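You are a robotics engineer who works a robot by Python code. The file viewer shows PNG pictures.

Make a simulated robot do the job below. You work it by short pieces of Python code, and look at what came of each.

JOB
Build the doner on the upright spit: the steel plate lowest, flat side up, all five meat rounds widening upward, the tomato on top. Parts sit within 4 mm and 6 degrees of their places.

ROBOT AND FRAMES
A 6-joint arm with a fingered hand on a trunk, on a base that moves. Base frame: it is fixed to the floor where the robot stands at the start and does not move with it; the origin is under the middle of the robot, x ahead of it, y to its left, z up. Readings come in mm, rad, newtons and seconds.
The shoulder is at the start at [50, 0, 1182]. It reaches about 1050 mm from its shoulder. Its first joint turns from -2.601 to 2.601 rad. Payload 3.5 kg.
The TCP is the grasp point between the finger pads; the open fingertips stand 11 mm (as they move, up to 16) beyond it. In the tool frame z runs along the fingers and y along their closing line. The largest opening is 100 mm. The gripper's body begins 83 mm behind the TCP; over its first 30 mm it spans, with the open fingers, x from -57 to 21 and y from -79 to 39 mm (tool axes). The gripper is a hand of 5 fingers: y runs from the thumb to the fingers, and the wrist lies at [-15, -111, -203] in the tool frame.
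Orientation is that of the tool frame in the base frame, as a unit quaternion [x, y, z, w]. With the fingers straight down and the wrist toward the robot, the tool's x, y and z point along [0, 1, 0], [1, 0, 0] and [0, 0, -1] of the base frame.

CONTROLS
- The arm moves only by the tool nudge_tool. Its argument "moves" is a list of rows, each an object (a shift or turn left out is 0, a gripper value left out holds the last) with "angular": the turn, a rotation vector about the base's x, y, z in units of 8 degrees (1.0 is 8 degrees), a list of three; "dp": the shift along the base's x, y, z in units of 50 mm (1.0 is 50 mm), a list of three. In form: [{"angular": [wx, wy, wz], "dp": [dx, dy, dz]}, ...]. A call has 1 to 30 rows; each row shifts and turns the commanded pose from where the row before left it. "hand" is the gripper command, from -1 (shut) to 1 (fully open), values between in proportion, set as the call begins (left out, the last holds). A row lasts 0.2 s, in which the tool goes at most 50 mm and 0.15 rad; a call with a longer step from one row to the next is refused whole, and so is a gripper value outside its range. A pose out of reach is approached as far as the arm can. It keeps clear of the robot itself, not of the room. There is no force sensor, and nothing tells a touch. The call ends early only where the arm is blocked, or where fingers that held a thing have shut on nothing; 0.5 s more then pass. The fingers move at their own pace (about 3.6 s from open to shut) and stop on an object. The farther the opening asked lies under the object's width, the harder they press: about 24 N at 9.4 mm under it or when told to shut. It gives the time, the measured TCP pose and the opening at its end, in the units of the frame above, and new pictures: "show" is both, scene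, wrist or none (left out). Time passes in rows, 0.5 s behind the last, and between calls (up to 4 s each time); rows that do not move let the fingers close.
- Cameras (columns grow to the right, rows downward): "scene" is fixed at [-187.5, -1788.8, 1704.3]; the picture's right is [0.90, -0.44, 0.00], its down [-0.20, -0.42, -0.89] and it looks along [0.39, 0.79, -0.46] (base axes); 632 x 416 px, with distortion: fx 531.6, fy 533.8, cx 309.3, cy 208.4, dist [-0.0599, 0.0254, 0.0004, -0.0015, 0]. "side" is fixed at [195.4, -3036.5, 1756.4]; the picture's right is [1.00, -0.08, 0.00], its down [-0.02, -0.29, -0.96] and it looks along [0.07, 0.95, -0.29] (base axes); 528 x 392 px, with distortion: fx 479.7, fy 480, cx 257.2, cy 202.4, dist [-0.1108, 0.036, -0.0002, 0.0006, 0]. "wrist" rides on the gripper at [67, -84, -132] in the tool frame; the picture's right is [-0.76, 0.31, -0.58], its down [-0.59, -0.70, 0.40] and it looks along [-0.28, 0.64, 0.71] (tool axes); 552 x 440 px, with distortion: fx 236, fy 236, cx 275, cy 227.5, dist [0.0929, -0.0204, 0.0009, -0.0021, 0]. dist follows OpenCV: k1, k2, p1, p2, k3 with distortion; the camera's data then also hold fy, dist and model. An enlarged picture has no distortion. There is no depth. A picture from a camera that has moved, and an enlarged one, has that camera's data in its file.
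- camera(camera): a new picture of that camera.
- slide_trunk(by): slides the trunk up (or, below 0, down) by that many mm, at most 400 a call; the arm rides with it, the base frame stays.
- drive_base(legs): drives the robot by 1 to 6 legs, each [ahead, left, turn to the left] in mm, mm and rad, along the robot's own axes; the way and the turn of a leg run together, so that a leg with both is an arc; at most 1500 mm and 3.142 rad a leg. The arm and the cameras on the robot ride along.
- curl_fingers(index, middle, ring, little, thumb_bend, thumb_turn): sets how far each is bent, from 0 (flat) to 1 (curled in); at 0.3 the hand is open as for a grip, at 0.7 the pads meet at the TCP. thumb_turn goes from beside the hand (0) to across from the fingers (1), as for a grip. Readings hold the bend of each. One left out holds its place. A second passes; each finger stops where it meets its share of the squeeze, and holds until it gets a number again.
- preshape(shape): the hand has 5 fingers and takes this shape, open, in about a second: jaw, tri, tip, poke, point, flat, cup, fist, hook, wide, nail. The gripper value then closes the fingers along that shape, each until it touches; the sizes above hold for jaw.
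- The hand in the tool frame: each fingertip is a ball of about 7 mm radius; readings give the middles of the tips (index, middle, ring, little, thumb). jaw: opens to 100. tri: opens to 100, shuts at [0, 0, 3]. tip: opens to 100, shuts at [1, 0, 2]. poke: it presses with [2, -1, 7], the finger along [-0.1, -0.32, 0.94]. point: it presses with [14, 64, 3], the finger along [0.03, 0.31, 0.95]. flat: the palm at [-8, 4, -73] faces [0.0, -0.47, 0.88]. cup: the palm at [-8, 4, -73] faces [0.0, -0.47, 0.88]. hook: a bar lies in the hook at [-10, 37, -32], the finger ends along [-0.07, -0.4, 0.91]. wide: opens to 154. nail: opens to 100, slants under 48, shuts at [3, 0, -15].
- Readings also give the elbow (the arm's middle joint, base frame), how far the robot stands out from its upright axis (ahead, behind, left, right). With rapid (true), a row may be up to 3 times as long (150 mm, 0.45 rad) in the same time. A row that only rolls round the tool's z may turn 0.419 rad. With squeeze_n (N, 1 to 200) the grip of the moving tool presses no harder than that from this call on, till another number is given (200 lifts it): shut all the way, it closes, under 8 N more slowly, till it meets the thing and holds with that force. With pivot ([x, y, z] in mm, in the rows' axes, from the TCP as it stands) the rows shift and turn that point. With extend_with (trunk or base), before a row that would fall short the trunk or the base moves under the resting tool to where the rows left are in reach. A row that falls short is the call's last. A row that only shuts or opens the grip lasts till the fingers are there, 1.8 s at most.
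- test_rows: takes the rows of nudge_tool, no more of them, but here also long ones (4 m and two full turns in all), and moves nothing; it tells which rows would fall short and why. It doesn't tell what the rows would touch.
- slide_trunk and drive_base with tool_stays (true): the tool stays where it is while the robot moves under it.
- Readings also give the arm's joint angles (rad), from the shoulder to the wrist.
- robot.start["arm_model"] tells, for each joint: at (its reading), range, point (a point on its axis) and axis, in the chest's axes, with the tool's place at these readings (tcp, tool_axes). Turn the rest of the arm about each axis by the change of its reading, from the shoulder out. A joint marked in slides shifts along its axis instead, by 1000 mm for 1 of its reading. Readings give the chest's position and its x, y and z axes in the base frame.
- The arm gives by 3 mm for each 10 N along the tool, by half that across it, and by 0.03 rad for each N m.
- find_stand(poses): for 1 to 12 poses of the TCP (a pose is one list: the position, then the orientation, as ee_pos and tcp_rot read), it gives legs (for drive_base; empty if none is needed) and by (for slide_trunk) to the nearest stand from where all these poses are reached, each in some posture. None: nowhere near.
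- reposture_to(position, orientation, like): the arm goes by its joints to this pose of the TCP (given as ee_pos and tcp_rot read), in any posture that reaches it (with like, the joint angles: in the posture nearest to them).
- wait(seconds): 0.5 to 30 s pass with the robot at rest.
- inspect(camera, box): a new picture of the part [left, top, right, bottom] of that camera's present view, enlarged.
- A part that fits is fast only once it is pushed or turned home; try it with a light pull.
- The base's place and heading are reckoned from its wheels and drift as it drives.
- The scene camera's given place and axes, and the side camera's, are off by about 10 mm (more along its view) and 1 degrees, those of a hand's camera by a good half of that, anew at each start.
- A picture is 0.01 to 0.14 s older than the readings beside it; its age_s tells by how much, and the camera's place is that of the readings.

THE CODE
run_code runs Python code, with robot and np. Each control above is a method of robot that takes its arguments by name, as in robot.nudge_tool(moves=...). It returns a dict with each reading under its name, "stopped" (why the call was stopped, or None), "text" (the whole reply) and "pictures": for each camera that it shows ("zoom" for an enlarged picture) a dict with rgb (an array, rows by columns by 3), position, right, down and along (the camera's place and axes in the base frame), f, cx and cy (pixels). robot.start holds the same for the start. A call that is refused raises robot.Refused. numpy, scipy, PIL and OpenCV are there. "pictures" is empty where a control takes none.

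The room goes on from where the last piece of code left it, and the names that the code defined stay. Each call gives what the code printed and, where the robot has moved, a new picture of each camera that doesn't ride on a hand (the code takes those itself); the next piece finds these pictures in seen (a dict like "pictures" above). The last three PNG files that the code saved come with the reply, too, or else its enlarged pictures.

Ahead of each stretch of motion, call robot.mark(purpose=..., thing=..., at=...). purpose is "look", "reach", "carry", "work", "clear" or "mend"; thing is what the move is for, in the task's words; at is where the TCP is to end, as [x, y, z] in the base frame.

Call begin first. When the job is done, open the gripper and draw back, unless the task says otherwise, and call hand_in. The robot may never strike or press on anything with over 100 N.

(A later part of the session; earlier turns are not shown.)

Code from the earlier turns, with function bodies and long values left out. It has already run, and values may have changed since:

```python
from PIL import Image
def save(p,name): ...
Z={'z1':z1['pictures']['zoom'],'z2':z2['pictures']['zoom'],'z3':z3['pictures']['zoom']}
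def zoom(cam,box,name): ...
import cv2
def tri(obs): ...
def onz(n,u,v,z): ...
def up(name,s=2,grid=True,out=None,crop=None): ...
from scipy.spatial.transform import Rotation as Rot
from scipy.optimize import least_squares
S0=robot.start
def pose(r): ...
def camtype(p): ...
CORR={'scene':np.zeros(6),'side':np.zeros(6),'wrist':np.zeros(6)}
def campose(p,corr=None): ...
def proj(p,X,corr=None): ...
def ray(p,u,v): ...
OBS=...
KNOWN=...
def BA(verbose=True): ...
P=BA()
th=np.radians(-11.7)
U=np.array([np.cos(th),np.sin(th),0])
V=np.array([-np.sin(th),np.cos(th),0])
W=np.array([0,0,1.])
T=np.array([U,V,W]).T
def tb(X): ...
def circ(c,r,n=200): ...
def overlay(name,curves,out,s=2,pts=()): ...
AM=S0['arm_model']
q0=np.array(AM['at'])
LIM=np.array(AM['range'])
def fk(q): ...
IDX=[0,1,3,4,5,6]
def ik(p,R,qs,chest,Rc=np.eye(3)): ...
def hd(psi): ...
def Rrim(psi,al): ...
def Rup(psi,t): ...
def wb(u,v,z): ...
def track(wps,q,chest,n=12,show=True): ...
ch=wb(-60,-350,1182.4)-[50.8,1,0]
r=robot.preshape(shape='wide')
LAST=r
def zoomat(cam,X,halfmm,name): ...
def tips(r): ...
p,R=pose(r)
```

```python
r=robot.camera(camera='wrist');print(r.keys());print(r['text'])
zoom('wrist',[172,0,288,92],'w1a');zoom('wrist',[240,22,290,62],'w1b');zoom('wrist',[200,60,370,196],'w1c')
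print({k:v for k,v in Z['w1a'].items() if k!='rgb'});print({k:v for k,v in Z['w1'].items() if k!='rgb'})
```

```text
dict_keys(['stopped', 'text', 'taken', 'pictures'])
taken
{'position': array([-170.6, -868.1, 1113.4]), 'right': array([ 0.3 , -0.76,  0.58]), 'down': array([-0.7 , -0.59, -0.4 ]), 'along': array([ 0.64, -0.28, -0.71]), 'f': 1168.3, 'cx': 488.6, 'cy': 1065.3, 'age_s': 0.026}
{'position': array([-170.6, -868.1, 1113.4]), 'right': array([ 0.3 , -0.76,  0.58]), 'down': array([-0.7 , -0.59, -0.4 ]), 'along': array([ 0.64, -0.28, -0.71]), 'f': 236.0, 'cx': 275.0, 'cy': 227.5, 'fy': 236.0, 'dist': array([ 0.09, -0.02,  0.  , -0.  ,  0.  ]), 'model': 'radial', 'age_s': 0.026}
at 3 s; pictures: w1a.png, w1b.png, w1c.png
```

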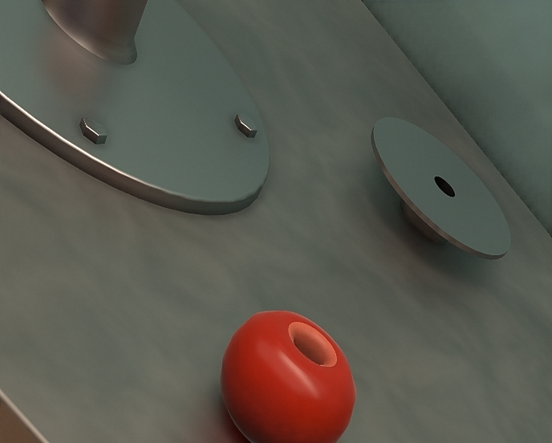

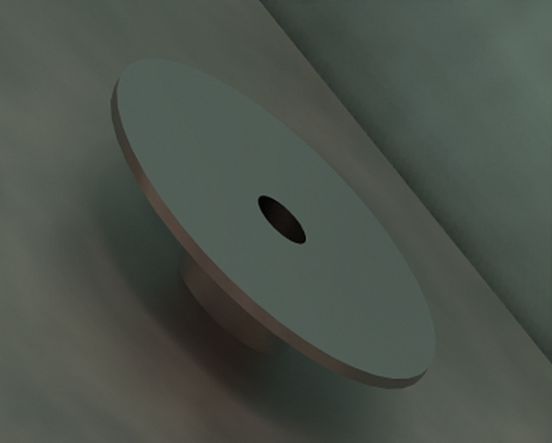

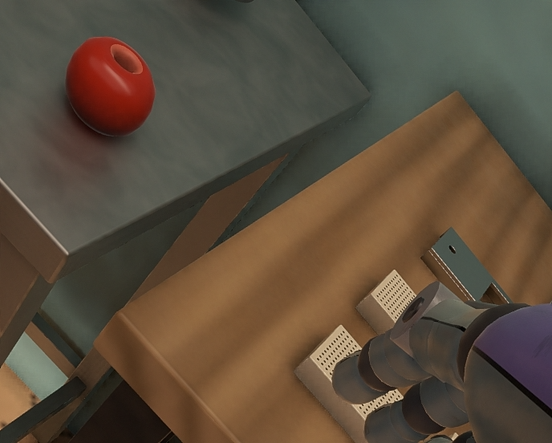

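```python
GRP={}   # per wrist pose noise
def gkey(p): return tuple(np.round(p['position'],1).tolist())
G0=gkey(Z['w0']);CORR['odo']=np.zeros(3)
def odo(corr):
    o=corr['odo'];return Rot.from_rotvec([0,0,o[2]]).as_matrix(),np.array([o[0],o[1],0])
def campose(p,corr=None):
    corr=corr or CORR;c=corr[camtype(p)]
    if '_R' not in p:
        R=np.array([p['right'],p['down'],p['along']],float).T;A,_,Vt=np.linalg.svd(R);p['_R']=A@Vt
    R=p['_R'];o=np.array(p['position'],float)
    k=gkey(p)
    if k in corr: c=c+corr[k]
    o,R=o+R@c[:3],R@Rot.from_rotvec(c[3:]).as_matrix()
    if k==G0:
        Ro,to=odo(corr);o,R=Ro@o+to,Ro@R
    return o,R
OBS['b4'].append(('w1a',95,128));OBS['b3'].append(('w1a',247,123));OBS['plate'].append(('w1b',282,219.5))
OBS['tom']=[('z6',293,151),('d2',122,249),('w1a',313,344.5)]
KN=[(X,im,u,v,s,0) for X,im,u,v,s in KNOWN]
t1=tips(LAST)
KN+=[(t1[4],'h4',71,298,4,1),(t1[3],'h4',421,269,4,1),(t1[2],'h4',444,300,4,1),(t1[4],'h5',125,353,4,1),(t1[3],'h5',535,270,4,1)]
def BA(verbose=True):
    names=list(OBS);X0=np.array([tri(OBS[n])[0] for n in names])
    gs=sorted({gkey(Z[im]) for n in names for im,_,_ in OBS[n] if camtype(Z[im])=='wrist'});ng=len(gs);N=21+6*ng
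    def unpack(x):
        corr={'scene':x[:6],'side':x[6:12],'wrist':x[12:18],'odo':x[18:21]}
        for i,g in enumerate(gs): corr[g]=x[21+6*i:27+6*i]
        return corr,dict(zip(names,x[N:].reshape(-1,3)))
    def kn(corr):
        Ro,to=odo(corr);c2={k:v for k,v in corr.items() if isinstance(k,str)}
        return [(proj(im,X if e else Ro@X+to,c2)[0]-[u,v],s) for X,im,u,v,s,e in KN]
    def f(x):
        corr,P=unpack(x);r=[]
        r+=list(x[:3]/[7,7,14])+list(x[3:6]/.012)+list(x[6:9]/[7,7,14])+list(x[9:12]/.012)+list(x[12:15]/[4,4,7])+list(x[15:18]/.007)+list(x[18:21]/[6,6,.01])
        r+=list(x[21:N]/np.tile([.8,.8,.8,.002,.002,.002],ng))
        for n in names:
            for im,u,v in OBS[n]:
                s=1.0 if camtype(Z[im])!='wrist' else max(1.0,Z[im]['f']*0.001)
                r+=list((proj(im,P[n],corr)[0]-[u,v])/s)
        for e,s in kn(corr): r+=list(e/s)
        for grp,s in ((['b1','b2','b3','b4'],.3),(['A','B','C','D','E'],1.),(['r1','r2','t1','t2'],1.)):
            z=np.array([P[g][2] for g in grp]);r+=list((z-z.mean())/s)
        c=np.mean([P[g] for g in ['b1','b2','b3','b4']],0)
        r+=list((P['tip'][:2]-c[:2])/.5)+list((P['collar'][:2]-c[:2])/.5)
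        return np.array(r)
    x0=np.r_[CORR['scene'],CORR['side'],CORR['wrist'],CORR['odo'],np.zeros(6*ng),X0.ravel()]
    sc=np.r_[np.tile([1,1,1,.001,.001,.001],3),1,1,.001,np.tile([1,1,1,.001,.001,.001],ng),np.ones(X0.size)]
    s=least_squares(f,x0,x_scale=sc,loss='soft_l1',f_scale=2,max_nfev=25)
    corr,P=unpack(s.x);CORR.update(corr)
    sd=np.sqrt(np.diag(np.linalg.inv(s.jac.T@s.jac)))[N:].reshape(-1,3)
    if verbose:
        print('cost',s.cost,len(s.fun))
        for k in CORR: print(k,CORR[k][:3],np.degrees(CORR[k][2 if k=='odo' else 3:]))
        for i,n in enumerate(names): print(n,P[n],tb(P[n]),sd[i],[tuple((proj(im,P[n])[0]-[u,v]).round(1).tolist()) for im,u,v in OBS[n]])
        print([tuple(e.round(1).tolist()) for e,s in kn(corr)])
    return P
P=BA()
c=P['plate']
overlay('w1b',[circ(c,50),circ(c-[0,0,4],50),circ(c,7.5),circ(c-[0,0,22],20)],'o1.png')
overlay('z4',[circ(c,50),circ(c-[0,0,4],50),circ(c,7.5),circ(c-[0,0,22],20)],'o2.png')
overlay('w0b',[circ(P['D'],72),circ(P['D']-[0,0,32],72),circ(P['D'],9),circ(P['E'],64),circ(P['E']-[0,0,32],64)],'o3.png')
```

```text
cost 18.881885136960786 174
scene [-13.92   5.21  11.79] [-0.3   0.58 -0.45]
side [ 3.01 -0.73  4.49] [0.49 0.28 0.24]
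wrist [ 0.75  7.44 -9.59] [-0.28 -0.05 -0.4 ]
odo [0.13 6.37 0.  ] [0.04]
(-170.6, -868.1, 1113.4) [-0.19  0.05  0.09] [-0.04 -0.02 -0.06]
(9.2, -545.3, 1112.5) [ 0.14 -0.21 -0.21] [0.04 0.01 0.03]
b1 [ 443.69 -510.98  792.16] [ 538.09 -410.39  792.16] [3.28 4.11 1.83] [(-0.2, 0.1), (-0.2, 0.8), (0.4, -0.6)]
b2 [ 561.06 -534.55  792.29] [ 657.81 -409.67  792.29] [3.77 4.29 1.86] [(0.2, 0.7), (0.5, 0.1), (-0.5, 0.0)]
b3 [ 536.75 -651.61  792.13] [ 657.74 -529.23  792.13] [3.47 3.81 1.84] [(0.4, -0.4), (-0.1, -0.6), (-0.0, -0.2), (-0.1, 0.7)]
b4 [ 420.19 -627.47  792.1 ] [ 538.7  -529.22  792.1 ] [2.97 3.58 1.79] [(-0.1, -1.0), (-0.0, 0.2), (0.3, -0.1), (-0.1, 0.3)]
D [ 449.31 -289.38  839.74] [ 498.66 -192.25  839.74] [3.78 5.5  2.02] [(-0.8, 0.3), (0.8, -0.2), (0.4, -0.2)]
E [ 597.36 -318.6   839.86] [ 649.56 -190.84  839.86] [4.36 5.48 2.1 ] [(-0.3, -0.1), (0.3, 0.1), (0.2, 0.0)]
plate [ 643.49 -735.95  803.69] [ 779.36 -590.17  803.69] [4.   3.95 2.15] [(0.1, 0.1), (-0.1, 0.3), (-0.0, -1.1)]
tip [ 490.57 -581.13 1096.19] [ 598.22 -469.57 1096.19] [3.33 3.92 1.48] [(0.1, 0.3), (-0.5, -0.6)]
A [552.35  59.78 840.12] [528.75 170.54 840.12] [5.05 8.46 2.3 ] [(0.1, -0.3), (-0.2, 0.5)]
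B [708.83  26.23 840.3 ] [688.78 169.43 840.3 ] [5.66 8.47 2.31] [(-0.1, -0.2), (0.1, 0.6)]
C [ 485.25 -113.63  840.28] [498.21 -12.86 840.28] [4.35 7.02 2.23] [(-0.1, -0.1), (0.2, 0.3)]
r1 [ 325.2  -376.46  782.65] [ 394.79 -302.69  782.65] [3.06 4.84 2.06] [(0.5, 0.1), (0.4, -0.9), (-0.6, 0.7)]
r2 [ 716.93 -455.91  782.17] [ 794.49 -301.05  782.17] [4.72 5.52 2.29] [(-0.1, 0.2), (0.2, -0.2)]
t1 [438.63 255.86 781.58] [377.63 339.5  781.58] [ 5.11 10.2   2.48] [(0.4, 0.1), (-0.6, -0.8)]
t2 [976.21 143.6  782.02] [926.81 338.58 782.02] [ 7.36 10.31  2.49] [(0.1, -0.1), (-0.2, 0.0)]
collar [ 490.56 -581.23  830.3 ] [ 598.23 -469.67  830.3 ] [3.35 3.9  1.74] [(-0.1, -1.0), (-0.5, 1.0), (0.0, 0.0)]
tom [ 351.23 -769.98  827.59] [ 500.08 -682.75  827.59] [2.45 2.71 1.48] [(0.0, 0.2), (-0.0, -0.3), (0.0, -0.4)]
rib1L [ 338.38 -361.56  806.66] [ 404.67 -285.43  806.66] [3.14 4.95 1.96] [(0.0, 0.4), (-0.1, -0.3), (0.0, -0.2)]
rib1R [ 710.2  -439.25  806.84] [ 784.52 -286.1   806.84] [4.75 5.59 2.4 ] [(0.0, -0.1), (-0.1, 0.1)]
[(0.5, 0.2), (0.3, 0.5), (-0.3, -0.4), (2.2, 0.8), (-2.2, 0.5), (0.5, 1.1), (0.4, -0.0), (0.3, -0.2), (0.7, 2.4), (1.7, 1.8), (-6.8, -6.9)]
at 3 s; pictures: o1.png, o2.png, o3.png
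```

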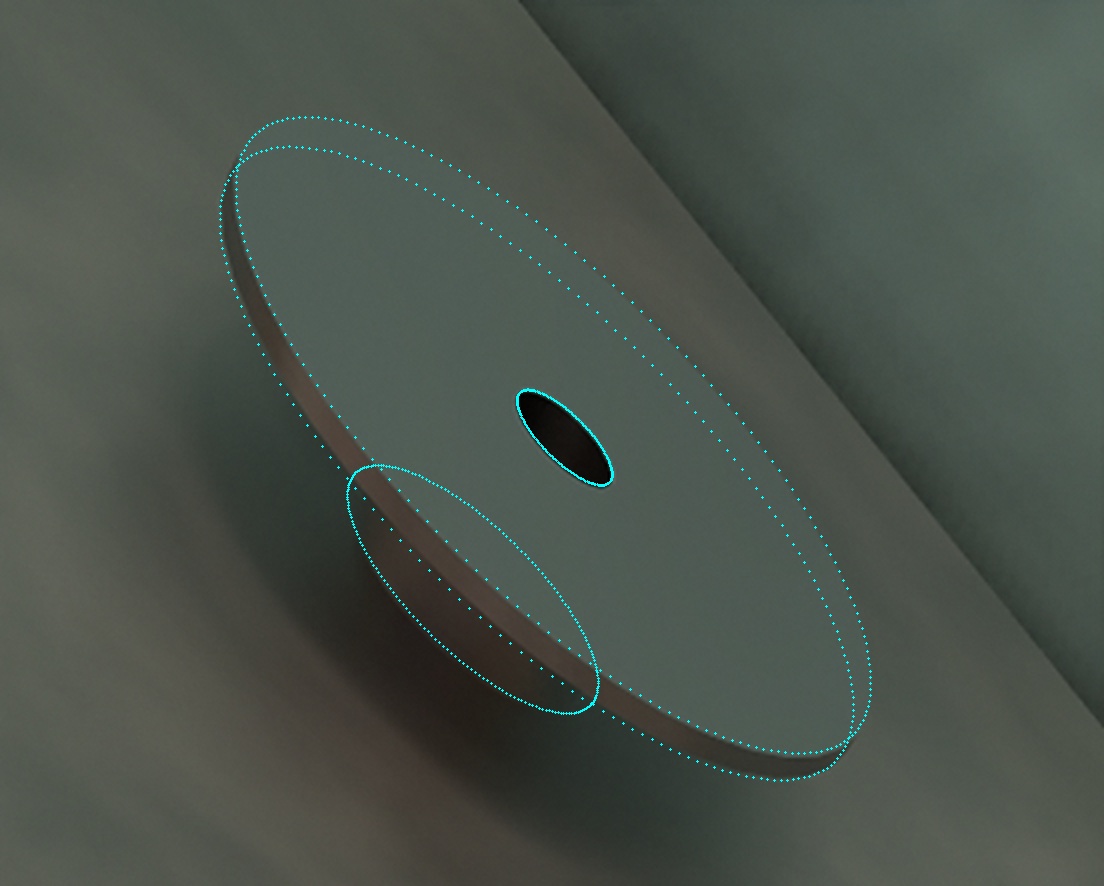

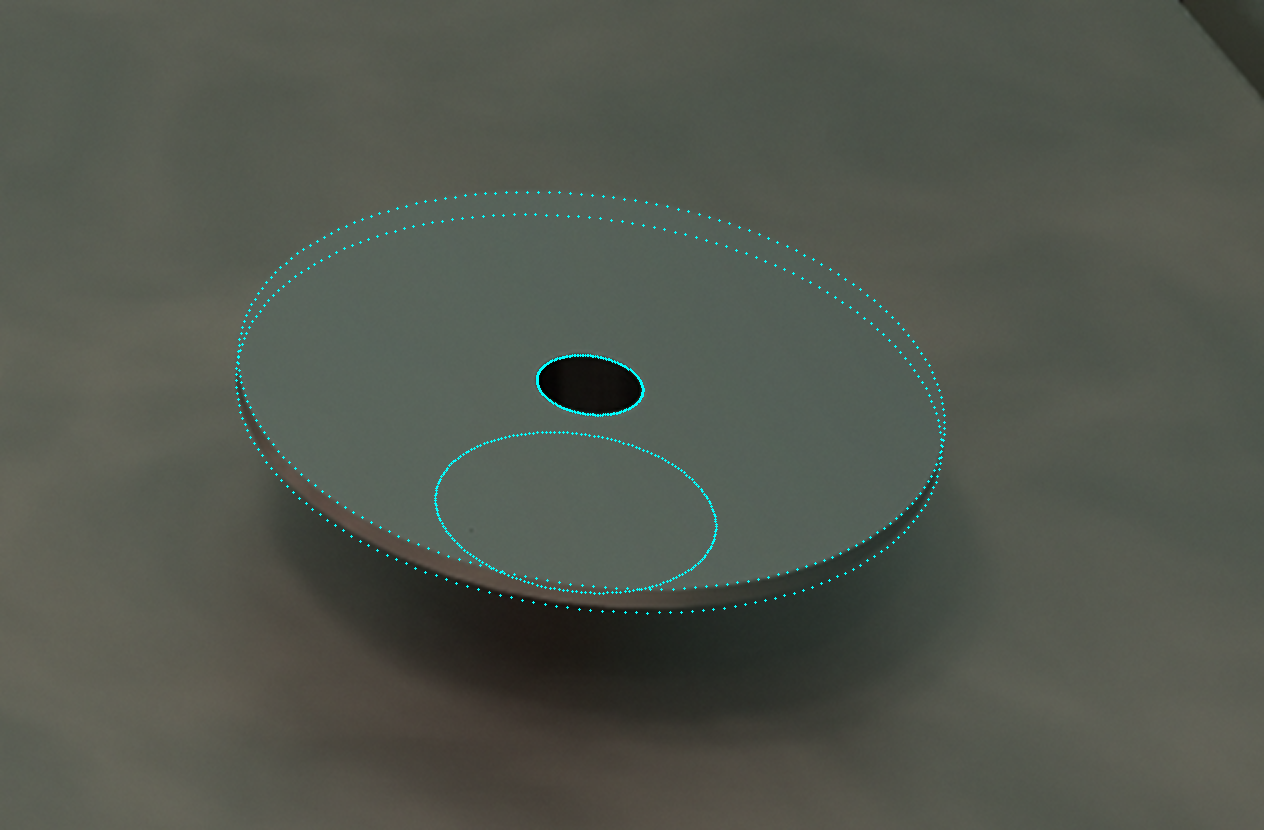

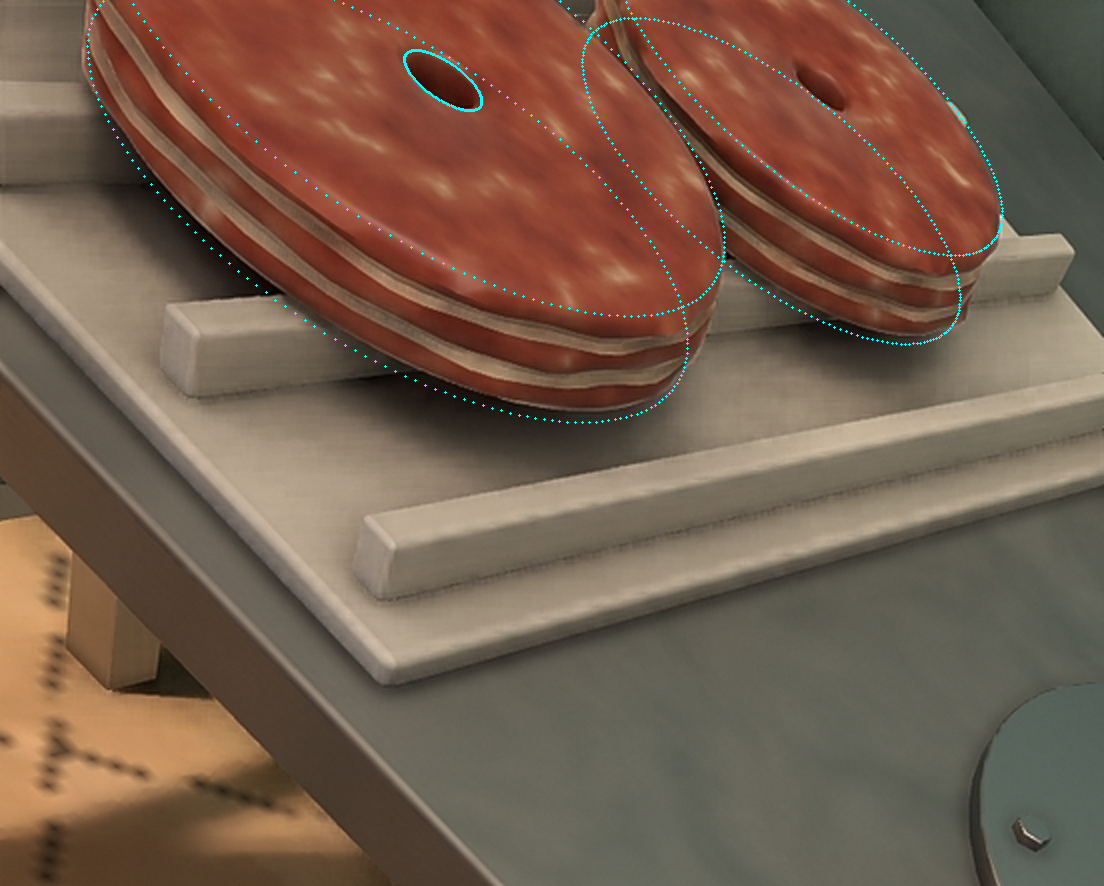

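```python
from scipy.ndimage import gaussian_filter1d
CMD=[np.array([-86.,-934.5,981.]),pose(LAST)[1]]
LOG=[]
def dense(wps,blend=40,start=None):
    p,R=start or CMD;ps=[p];qs=[Rot.from_matrix(R).as_quat()]
    for p1,R1 in wps:
        p1=np.array(p1,float);R1=R if R1 is None else R1
        rv=Rot.from_matrix(R1@R.T).as_rotvec();n=max(2,int(max(np.linalg.norm(p1-p),np.linalg.norm(rv)*300)*2))
        s=np.linspace(0,1,n+1)[1:]
        ps+=list(p+np.outer(s,p1-p));qs+=list((Rot.from_rotvec(np.outer(s,rv))*Rot.from_matrix(R)).as_quat());p,R=p1,R1
    ps=np.array(ps);qs=np.array(qs)
    for i in range(1,len(qs)):
        if qs[i]@qs[i-1]<0: qs[i]*=-1
    A=np.c_[ps,qs]
    if blend and len(wps)>1:
        k=len(A)-1;E=np.r_[2*A[0]-A[k:0:-1],A,2*A[-1]-A[-2::-1]]
        A=gaussian_filter1d(E,blend,axis=0,mode='nearest',truncate=2.5)[k:2*k+1]
        A[0]=np.r_[ps[0],qs[0]];A[-1]=np.r_[ps[-1],qs[-1]]
    return A[:,:3],Rot.from_quat(A[:,3:])
def plan(wps,v=40,w=.12,acc=12,blend=40,vend=None,start=None):
    ps,Rs=dense(wps,blend,start)
    dl=np.linalg.norm(np.diff(ps,axis=0),axis=1);da=(Rs[1:]*Rs[:-1].inv()).magnitude()
    s=np.r_[0,np.cumsum(np.maximum(dl,da*v/w)+1e-9)];L=s[-1]
    g=np.linspace(0,L,2001);m=(g[1:]+g[:-1])/2
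    vel=np.minimum(v,np.minimum(np.sqrt(2*acc*m),np.sqrt(2*(vend or acc)*(L-m))))
    t=np.r_[0,np.cumsum(np.diff(g)/vel)];n=max(1,int(np.ceil(t[-1])))
    sk=np.interp(np.linspace(0,t[-1],n+1),t,g)
    pk=np.array([np.interp(sk,s,ps[:,i]) for i in range(3)]).T
    Q=Rs.as_quat()
    for i in range(1,len(Q)):
        if Q[i]@Q[i-1]<0: Q[i]*=-1
    Rk=Rot.from_quat(np.array([np.interp(sk,s,Q[:,i]) for i in range(4)]).T)
    rows=[{'dp':((pk[i+1]-pk[i])/50).tolist(),'angular':((Rk[i+1]*Rk[i].inv()).as_rotvec()/np.radians(8)).tolist()} for i in range(n)]
    return rows,pk,Rk
def brief(r):
    p,R=pose(r)
    print('t',r['clock'],'stopped',r['stopped'],'pos',p,'tb',tb(p),'err',p-CMD[0],np.degrees(Rot.from_matrix(R@CMD[1].T).as_rotvec()),'w',r['width'],'bend',r['bend'],'\n q',r['joint angles'],'chest',r['chest position'],'\n tips',r['fingertips'])
def go(wps,v=40,w=.12,acc=12,blend=40,vend=None,**kw):
    global LAST
    rows,pk,Rk=plan(wps,v,w,acc,blend,vend)
    for i in range(0,len(rows),30):
        r=robot.nudge_tool(moves=rows[i:i+30],**kw);j=min(i+30,len(rows));LAST=r;LOG.append(r)
        CMD[0],CMD[1]=pk[j],Rk[j].as_matrix()
        if r['stopped'] or np.linalg.norm(pose(r)[0]-CMD[0])>10: print('!!',r['text']);break
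    print(len(rows),'rows');brief(r);return r
def check(wps,**kw):
    rows,pk,Rk=plan(wps,**kw);q=np.array(LAST['joint angles']);ch=np.array(LAST['chest position']);Q=[]
    for p,R in zip(pk,Rk): q=ik(p,R.as_matrix(),q,ch);Q.append(q)
    Q=np.array(Q);print(len(rows),'rows; q min',Q.min(0)[IDX].round(3).tolist(),'max',Q.max(0)[IDX].round(3).tolist(),'end',Q[-1][IDX].round(3).tolist(),'dq',np.abs(np.diff(Q,axis=0)).max(0)[IDX]);return rows
def curl(**kw):
    global LAST
    r=robot.curl_fingers(**kw);LAST=r;LOG.append(r);brief(r);return r
def wrist(name):
    Z[name]=robot.camera(camera='wrist')['pictures']['wrist'];save(Z[name],name+'.png');return Z[name]
Rp=Rrim(60,26);gp=P['plate']+2*hd(60);gp[2]=801
wps=[(gp+[-130,-50,130],Rp),(gp+[0,0,50],Rp)]
rows=check(wps);print(robot.test_rows(moves=rows)['text'])
robot.mark(purpose='reach',thing='steel plate',at=gp.tolist())
r=go(wps,hand=0.65)
print(r['text'])
wrist('w2');overlay('w2',[circ(P['plate'],50)],'o3.png',pts=list(tips(r))+list(P.values()))
zoomat('scene',pose(r)[0]+[0,0,-5],85,'h6');overlay('h6',[],'o1.png',pts=tips(r))
zoomat('side',pose(r)[0]+[0,0,5],85,'h7');overlay('h7',[],'o2.png',pts=tips(r))
```

```text
23 rows; q min [0.589, 1.367, 0.109, 0.432, -1.639, -1.654] max [1.681, 1.573, 0.283, 0.687, -0.681, 0.052] end [0.589, 1.367, 0.283, 0.432, -0.681, 0.052] dq [0.06 0.02 0.02 0.03 0.06 0.11]
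every row is in reach
fingertips at the last pose, as now bent (base frame): [[705.0, -790.0, 871.0], [696.0, -800.0, 859.0], [685.0, -812.0, 854.0], [662.0, -826.0, 866.0], [579.0, -683.0, 862.0]]
23 rows
t 9.2 stopped None pos [ 646.8 -734.5  850.1] tb [ 782.31 -588.08  850.1 ] err [ 1.98 -0.04 -0.9 ] [ 0.02 -0.08  0.03] w 127.5 bend [0.22, 0.22, 0.21, 0.13, 0.0, 1.0] 
 q [0.586, 1.367, 0.0, 0.283, 0.436, -0.681, 0.047] chest [-176.8, -322.1, 1181.4] 
 tips [[6.3, 69.5, -8.9], [-11.3, 71.4, -4.1], [-27.8, 71.4, -8.1], [-43.6, 65.3, -31.7], [0.4, -71.3, -4.1]]
clock: 9.2
ee_pos: [646.8, -734.5, 850.1]
tcp_rot: [0.889, 0.399, 0.206, -0.092]
width: 127.5
shape: wide
bend: [0.22, 0.22, 0.21, 0.13, 0.0, 1.0]
fingertips: [[6.3, 69.5, -8.9], [-11.3, 71.4, -4.1], [-27.8, 71.4, -8.1], [-43.6, 65.3, -31.7], [0.4, -71.3, -4.1]]
joint angles: [0.586, 1.367, 0.0, 0.283, 0.436, -0.681, 0.047]
elbow: [414.5, -683.9, 1048.7]
joints allow a turn about the tool's z of: [1.047, -0.873]
trunk travel left (down, up): [-677.0, 33.0]
robot x, y, heading: [-178.1, -322.1, -0.008]
stands out: [890.0, 332.0, 310.0, 504.0]
chest position: [-176.8, -322.1, 1181.4]
chest axes: [[1.0, -0.0023, -0.0009], [0.0023, 1.0, 0.0003], [0.0009, -0.0003, 1.0]]
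at 9 s; pictures: scene, side, o1.png, h7.png, o2.png
```

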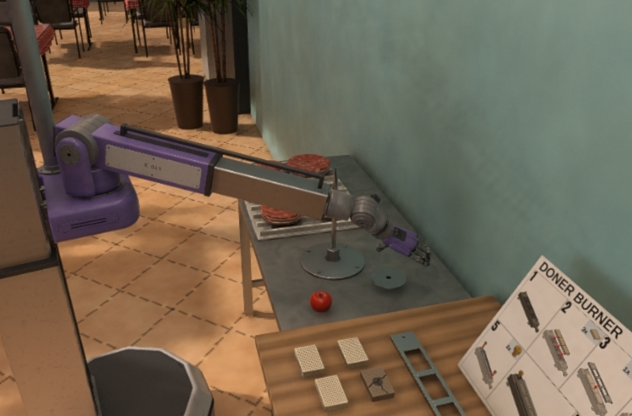

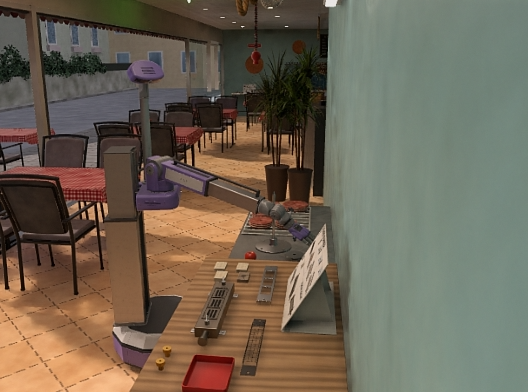

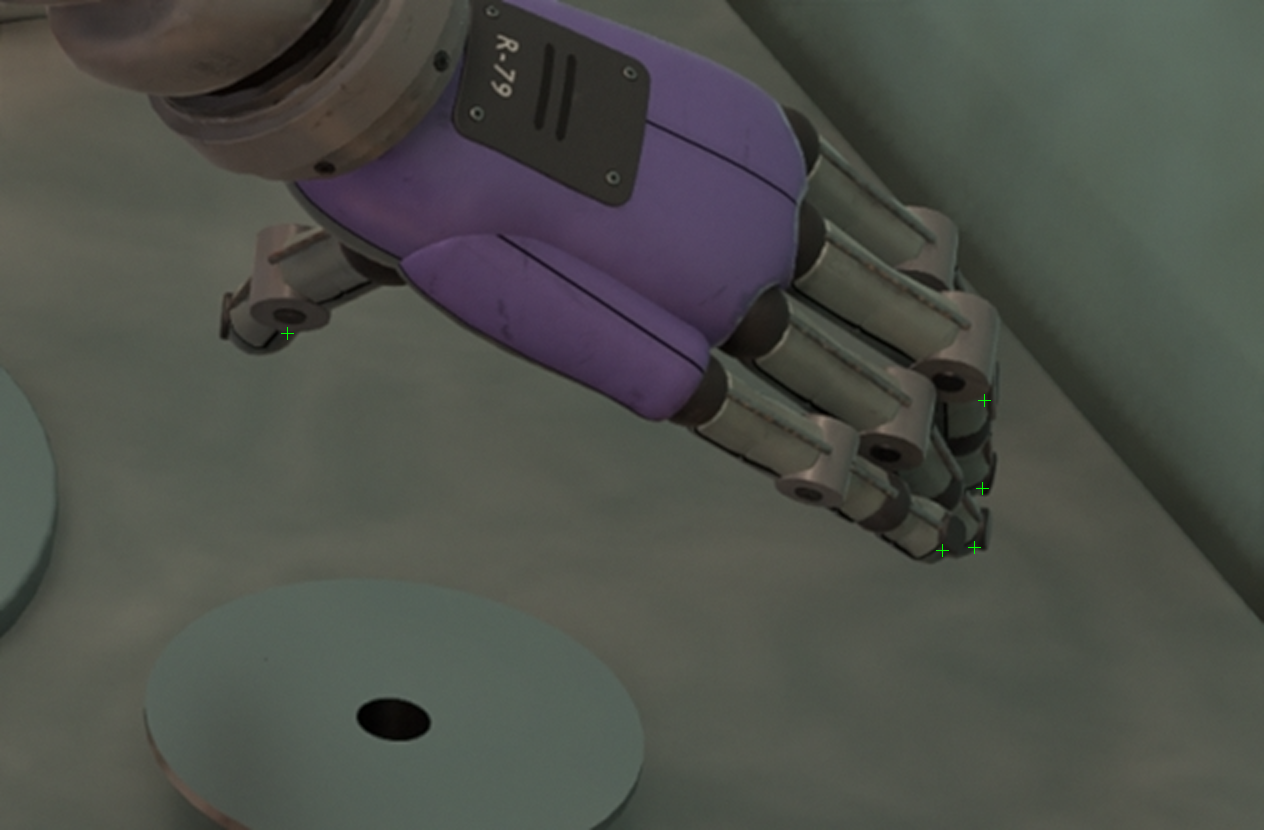

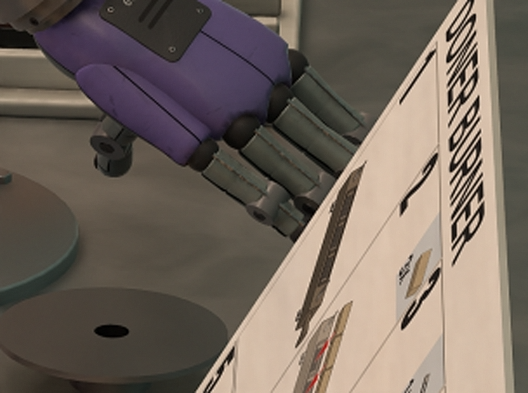

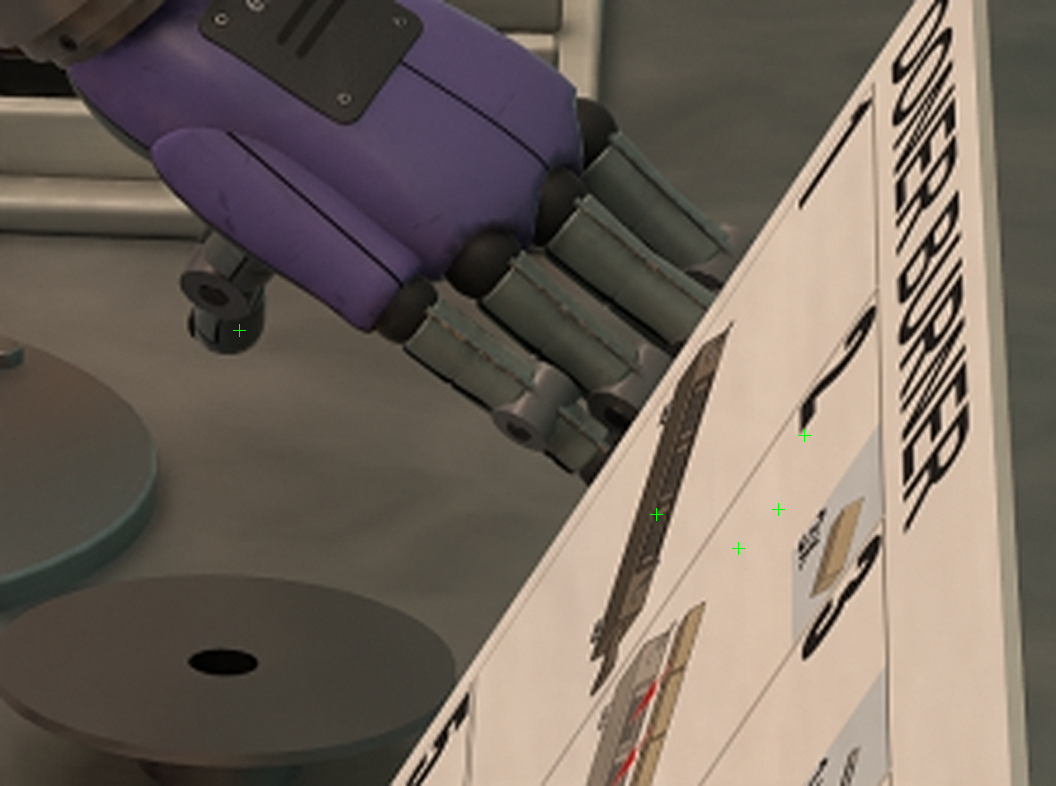

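```python
print(tri([('h6',196.7,359.5),('h7',111.5,331)]),onz('h6',196.7,359.5,803.7),tb(onz('h6',196.7,359.5,803.7)))
pc=onz('h6',196.7,359.5,803.7)
wrist('w2');overlay('w2',[circ(pc,50)],'o3.png',pts=list(tips(r))+list(P.values()))
zoom('scene',[285,220,435,320],'z2b');overlay('z2b',[circ(pc,50)],'z2b.png',s=1,pts=list(P.values()))
zoomat('wrist',pc,70,'w2a')
```

```text
(array([ 579.8, -753.7,  802.5]), [0.1, 0.1]) [ 578.8  -755.02  803.7 ] [ 719.88 -621.96  803.7 ]
at 9 s; pictures: o3.png, z2b.png, w2a.png
```

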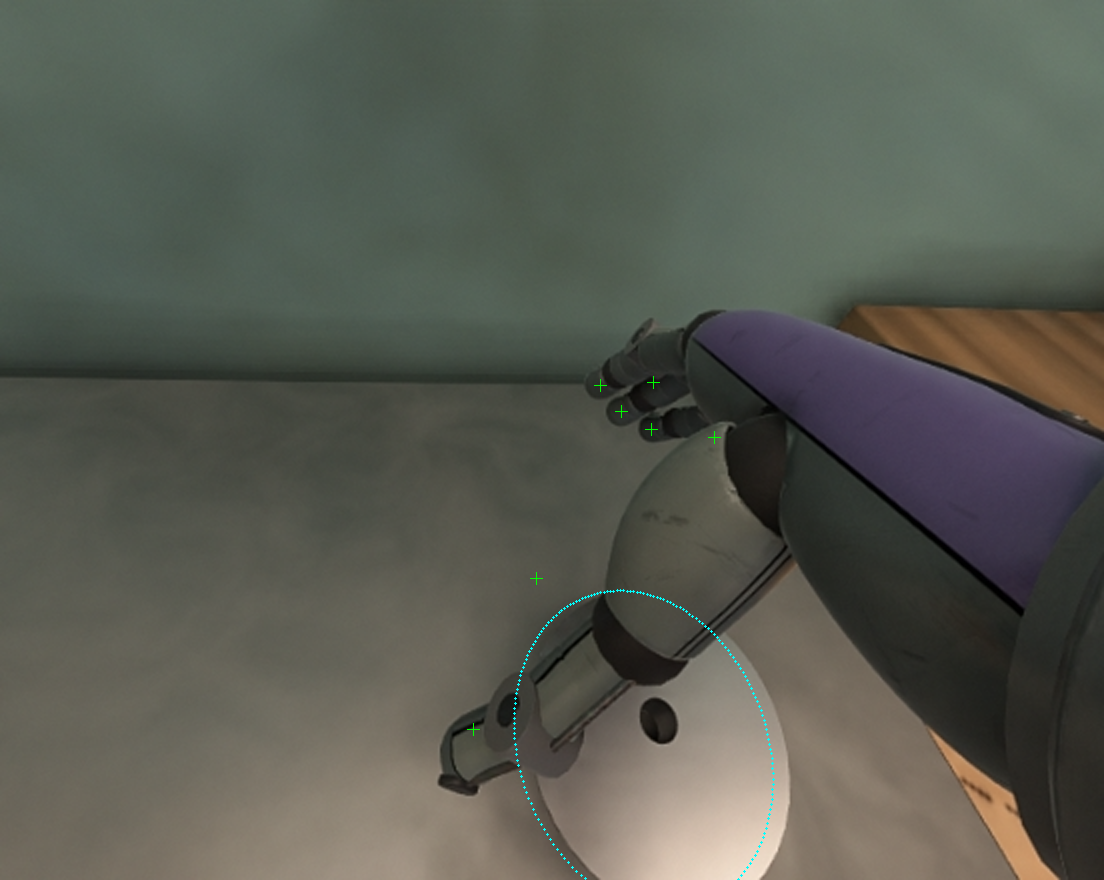

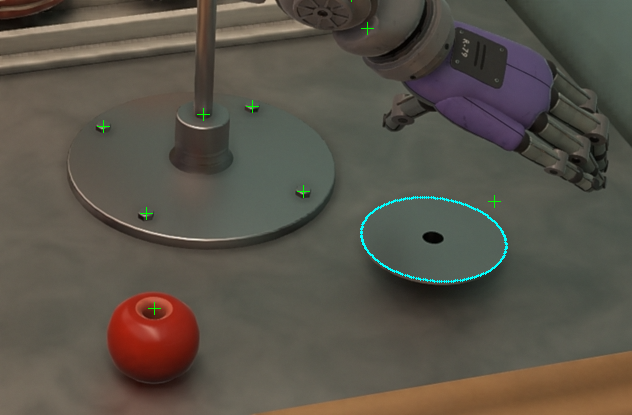

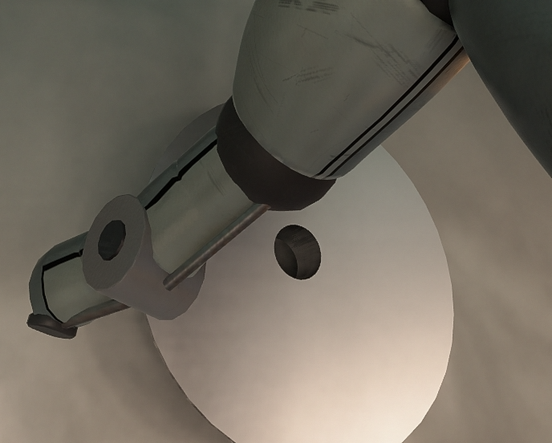

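```python
def nomcam(p):
    campose(p);return np.array(p['position'],float),p['_R']
Ms=[]
for rr,n in ((S0,'w0'),(r,'w2')):
    p,R=pose(rr);o,Rc=nomcam(Z[n]);Ms.append((R.T@(o-p),R.T@Rc));print(Ms[-1][0],Rot.from_matrix(Ms[-1][1]).as_rotvec(degrees=True))
Mt=np.mean([m[0] for m in Ms],0);MR=Rot.from_matrix([m[1] for m in Ms]).mean().as_matrix()
def toolpose(n,corr=None):
    corr=corr or CORR;o,Rc=nomcam(Z[n]);k=gkey(Z[n])
    if k in corr: c=corr[k];o,Rc=o+Rc@c[:3],Rc@Rot.from_rotvec(c[3:]).as_matrix()
    if k==G0: Ro,to=odo(corr);o,Rc=Ro@o+to,Ro@Rc
    R=Rc@MR.T;return o-R@Mt,R
h=lambda u,v:(u/2-.25,v/2-.25)
TOBS={'sb':[('w1','h5',*h(485,241)),('w1','h4',*h(356,113)),('w2','h6',*h(477,113)),('w2','h7',*h(222,19)),('w0','h2',315,115)],
'sc':[('w1','h5',*h(604,201)),('w1','h4',*h(497,145)),('w2','h6',*h(629,73)),('w2','h7',*h(400,21))],
'sd':[('w1','h5',*h(631,268)),('w1','h4',*h(485,177)),('w2','h6',*h(613,177)),('w2','h7',*h(344,98)),('w0','h2',378,139)],
'f1':[('w1','h5',*h(436,177)),('w1','h4',*h(316,33)),('w2','h6',*h(441,61)),('w0','h2',296,78)],
'f2':[('w1','h5',*h(362,318)),('w1','h4',*h(218,126)),('w2','h6',*h(325,167)),('w2','h7',*h(69,43)),('w0','h2',265,138)]}
f0=np.array(S0['fingertips']);f1=np.array([[6.5,81.4,-18.0],[-11.5,81.4,-13.5],[-27.9,80.9,-15.2],[-45.6,73.5,-37.5],[-0.6,-84.2,-12.7]]);f2=np.array(r['fingertips'])
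KN=[(f0[4],'w0','h1',189,335,4),(f0[4],'w0','h2',259,378,6),(f0[1],'w0','h1',333,337,4),(f0[0],'w0','h3',160,115,2),(f0[1],'w0','h3',186,139,2),(f0[2],'w0','h3',217,158,2),
(f1[4],'w1','h4',71,298,6),(f1[3],'w1','h4',421,269,6),(f1[2],'w1','h4',444,300,6),(f1[4],'w1','h5',125,353,6),(f1[3],'w1','h5',535,270,6),
(f2[0],'w2','w2',*h(600,384),1),(f2[1],'w2','w2',*h(621,411),1),(f2[2],'w2','w2',*h(651,429),1),(f2[4],'w2','h6',*h(262,320),4),(f2[4],'w2','h7',*h(231,321),4),(f2[3],'w2','h6',*h(930,534),5)]
OBS['plate2']=[('h6',196.7,359.5),('h7',111.5,331),('w2a',298,252)]
TP={}
def BA(verbose=True):
    names=list(OBS);X0=np.array([tri(OBS[n])[0] for n in names]);tn=list(TOBS)
    for n in tn:
        if n not in TP:
            ob=[o for o in TOBS[n] if o[0]==TOBS[n][0][0]];X=tri([o[1:] for o in ob])[0];p,R=toolpose(ob[0][0]);TP[n]=R.T@(X-p)
    gs=sorted({gkey(Z[im]) for n in names for im,_,_ in OBS[n] if camtype(Z[im])=='wrist'}|{gkey(Z[o[0]]) for n in tn for o in TOBS[n]});ng=len(gs);N=21+6*ng
    def unpack(x):
        corr={'scene':x[:6],'side':x[6:12],'wrist':x[12:18],'odo':x[18:21]}
        for i,g in enumerate(gs): corr[g]=x[21+6*i:27+6*i]
        return corr,dict(zip(names+tn,x[N:].reshape(-1,3)))
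    def te(X,wn,im,u,v,corr):
        p,R=toolpose(wn,corr);return proj(im,p+R@X,corr)[0]-[u,v]
    def f(x):
        corr,P=unpack(x);r=[]
        r+=list(x[:3]/[7,7,14])+list(x[3:6]/.012)+list(x[6:9]/[7,7,14])+list(x[9:12]/.012)+list(x[12:15]/[4,4,7])+list(x[15:18]/.007)+list(x[18:21]/[6,6,.01])
        r+=list(x[21:N]/np.tile([.8,.8,.8,.002,.002,.002],ng))
        for n in names:
            for im,u,v in OBS[n]:
                s=1.0 if camtype(Z[im])!='wrist' else max(1.0,Z[im]['f']*0.001)
                r+=list((proj(im,P[n],corr)[0]-[u,v])/s)
        for n in tn:
            for o in TOBS[n]: r+=list(te(P[n],*o,corr))
        for k in KN: r+=list(te(*k[:5],corr)/k[5])
        for grp,s in ((['b1','b2','b3','b4'],.3),(['A','B','C','D','E'],1.),(['r1','r2','t1','t2'],1.),(['plate','plate2'],.2)):
            z=np.array([P[g][2] for g in grp]);r+=list((z-z.mean())/s)
        c=np.mean([P[g] for g in ['b1','b2','b3','b4']],0)
        r+=list((P['tip'][:2]-c[:2])/.5)+list((P['collar'][:2]-c[:2])/.5)
        return np.array(r)
    X0=np.r_[X0,[TP[n] for n in tn]]
    x0=np.r_[CORR['scene'],CORR['side'],CORR['wrist'],CORR['odo'],np.zeros(6*ng),X0.ravel()]
    sc=np.r_[np.tile([1,1,1,.001,.001,.001],3),1,1,.001,np.tile([1,1,1,.001,.001,.001],ng),np.ones(X0.size)]
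    s=least_squares(f,x0,x_scale=sc,loss='soft_l1',f_scale=2,max_nfev=14)
    corr,P=unpack(s.x);CORR.update(corr)
    sd=np.sqrt(np.diag(np.linalg.inv(s.jac.T@s.jac)))[N:].reshape(-1,3)
    for n in tn: TP[n]=P.pop(n)
    print('cost',s.cost,len(s.fun))
    if verbose:
        for k in CORR: print(k,CORR[k][:3],np.degrees(CORR[k][2 if k=='odo' else 3:]))
        for i,n in enumerate(names): print(n,P[n],tb(P[n]),sd[i],'maxres %.1f'%max(np.abs(proj(im,P[n])[0]-[u,v]).max() for im,u,v in OBS[n]))
        for n in tn: print(n,TP[n],[tuple(te(TP[n],*o,corr).round(1).tolist()) for o in TOBS[n]])
        print([tuple(te(*k[:5],corr).round(1).tolist()) for k in KN])
    return P
P=BA()
overlay('w2a',[circ(P['plate2'],50)],'o1.png',pts=list(tips(r)))
```

```text
[  67.19  -83.81 -132.22] [-37.76  45.41 138.74]
[  66.99  -85.04 -132.4 ] [-37.51  45.43 138.74]
cost 31.45340293641066 246
scene [-16.71   3.3    8.94] [-0.45  0.78 -0.35]
side [-1.49 -2.01  4.05] [0.43 0.39 0.29]
wrist [ 0.93  7.15 -4.67] [-0.27  0.08 -0.19]
odo [-1.31  1.81  0.  ] [0.08]
(-170.6, -868.1, 1113.4) [0.14 0.2  0.54] [-0.1  -0.01 -0.06]
(9.2, -545.3, 1112.5) [ 0.26 -0.2  -0.38] [0.06 0.02 0.03]
(584.5, -676.4, 998.4) [-0.22  0.17 -0.06] [ 0.02 -0.    0.  ]
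b1 [ 443.51 -517.94  792.75] [ 539.33 -417.24  792.75] [1.3  1.42 1.04] maxres 0.9
b2 [ 560.61 -541.67  792.85] [ 658.8  -416.74  792.85] [1.37 1.46 1.05] maxres 0.7
b3 [ 536.12 -657.96  792.66] [ 658.41 -535.57  792.66] [1.24 1.28 1.03] maxres 0.6
b4 [ 419.91 -633.63  792.67] [ 539.68 -535.31  792.67] [1.16 1.24 1.01] maxres 1.0
D [ 449.29 -298.31  840.56] [ 500.45 -201.    840.56] [1.66 1.93 1.39] maxres 0.8
E [ 597.1  -327.32  840.47] [ 651.07 -199.44  840.47] [1.7  1.92 1.38] maxres 0.5
plate [ 643.14 -742.07  803.61] [ 780.26 -596.23  803.61] [1.27 1.22 0.99] maxres 0.6
tip [ 490.18 -587.76 1096.56] [ 599.18 -476.14 1096.56] [1.2  1.35 1.08] maxres 0.9
A [552.66  47.71 841.  ] [531.5  158.79 841.  ] [2.46 3.98 1.71] maxres 0.6
B [708.42  13.61 841.17] [690.94 156.99 841.17] [2.56 3.83 1.71] maxres 0.8
C [ 485.54 -123.81  841.13] [500.56 -22.78 841.13] [2.06 3.31 1.66] maxres 0.3
r1 [ 325.34 -384.64  784.02] [ 396.58 -310.67  784.02] [1.46 1.73 1.36] maxres 1.3
r2 [ 715.64 -465.41  783.39] [ 795.15 -310.62  783.39] [1.76 2.34 1.54] maxres 0.2
t1 [439.63 241.97 782.94] [381.43 326.09 782.94] [2.82 5.14 1.83] maxres 0.8
t2 [974.35 127.87 783.31] [928.17 322.79 783.31] [3.38 4.64 1.8 ] maxres 0.3
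collar [ 490.15 -587.86  830.64] [ 599.17 -476.25  830.64] [1.21 1.31 1.06] maxres 1.3
tom [ 350.91 -774.8   827.82] [ 500.74 -687.55  827.82] [1.01 1.06 0.98] maxres 0.4
rib1L [ 338.45 -369.93  807.91] [ 406.43 -293.61  807.91] [1.48 1.74 1.34] maxres 0.6
rib1R [ 709.11 -448.53  807.84] [ 785.33 -295.42  807.84] [1.88 2.64 1.7 ] maxres 0.2
plate2 [ 578.46 -760.82  803.59] [ 720.72 -627.71  803.59] [1.09 1.01 0.97] maxres 0.3
sb [ -24.74  -27.45 -129.67] [(-0.2, -0.2), (-0.1, 0.1), (0.1, -0.0), (0.0, 0.2), (0.1, 0.0)]
sc [  -0.24   -1.24 -113.93] [(-0.5, 0.2), (0.4, -0.4), (0.1, -0.0), (0.0, 0.4)]
sd [ -24.34   -1.34 -113.67] [(-0.8, 0.6), (-0.5, 1.3), (-0.7, -0.3), (0.4, -0.1), (2.7, -2.4)]
f1 [ -26.86  -34.32 -148.71] [(0.4, -0.3), (-0.1, -0.3), (0.3, 0.2), (-0.7, 0.5)]
f2 [ -44.59  -53.31 -133.98] [(0.7, -0.4), (0.3, -0.1), (0.6, 0.1), (-0.7, -0.4), (-1.0, 0.9)]
[(-0.3, -0.2), (-0.8, 1.4), (-0.9, -1.1), (2.0, -0.1), (-1.8, 0.0), (1.6, 0.9), (1.6, -1.2), (1.7, -2.0), (2.2, 0.5), (3.6, 0.7), (-5.8, -9.1), (-0.8, 0.3), (-0.4, 0.2), (0.2, 0.2), (3.3, -1.1), (2.4, -0.0), (-3.9, -0.8)]
at 9 s; pictures: o1.png
```

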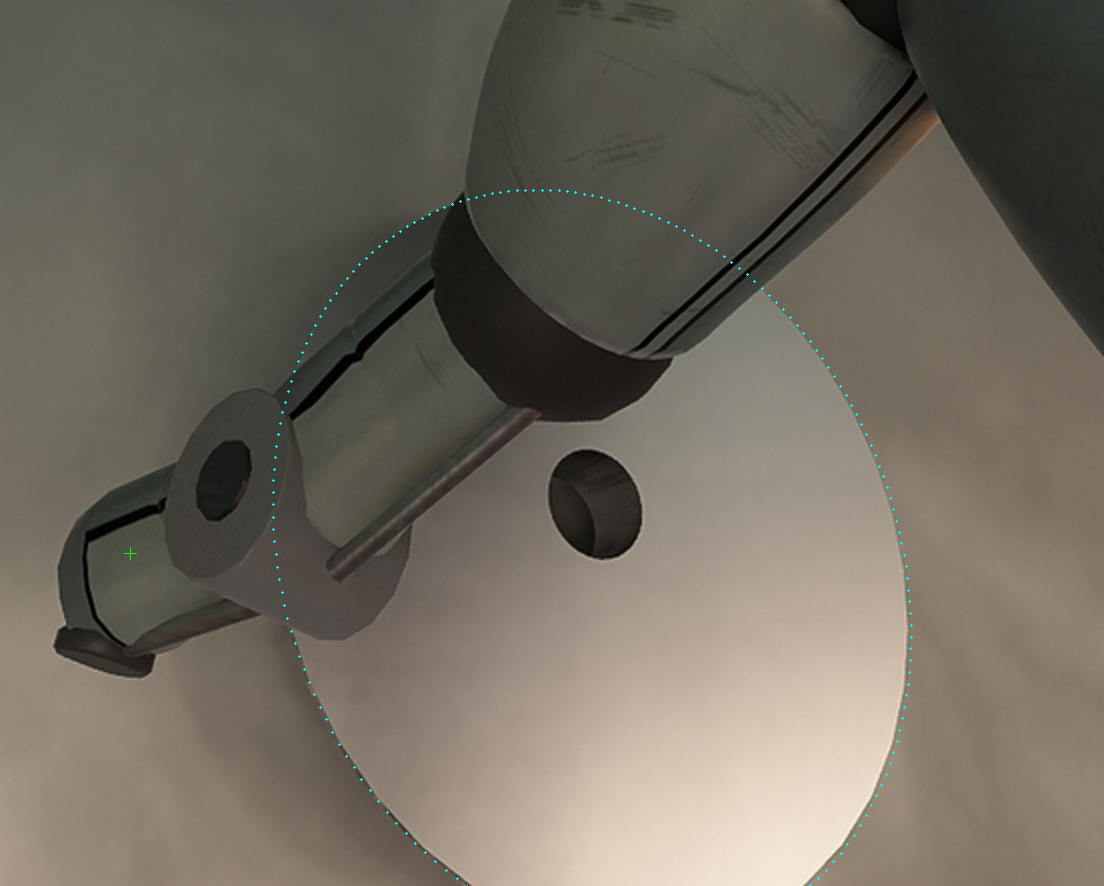

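```python
def err(): return pose(LAST)[0]-CMD[0]
gp=P['plate2']+2*hd(60);gp[2]=800.7
e=np.array([1.5,0,-.7])
robot.mark(purpose='reach',thing='steel plate',at=gp.tolist())
r=go([(gp-e+[0,0,38],Rp),(gp-e,Rp)],v=22,acc=8,vend=4,blend=20)
def look(tag,X,half=85,curves=(),wh=None,s=2):
    t=list(tips(LAST))
    zoomat('scene',X,half,tag+'s');zoomat('side',X,half,tag+'d');wrist(tag+'w');zoomat('wrist',X,wh or half,tag+'z')
    overlay(tag+'s',curves,'o1.png',s=s,pts=t);overlay(tag+'d',curves,'o2.png',s=s,pts=t);overlay(tag+'z',curves,'o3.png',s=s,pts=t)
look('p1',P['plate2'],65,[circ(P['plate2'],50,80)],wh=80)
```

```text
9 rows
t 11.1 stopped None pos [ 578.1 -759.4  803.6] tb [ 720.09 -626.39  803.6 ] err [-0.19 -0.07  2.2 ] [ 0.17 -0.14  0.05] w 127.5 bend [0.22, 0.22, 0.21, 0.13, 0.0, 1.0] 
 q [0.67, 1.292, 0.0, 0.257, 0.553, -0.653, -0.126] chest [-176.9, -322.2, 1181.4] 
 tips [[6.3, 69.5, -8.9], [-11.3, 71.4, -4.1], [-27.8, 71.4, -8.1], [-43.6, 65.3, -31.7], [0.4, -71.3, -4.1]]
at 11 s; pictures: scene, side, o1.png, o2.png, o3.png
```

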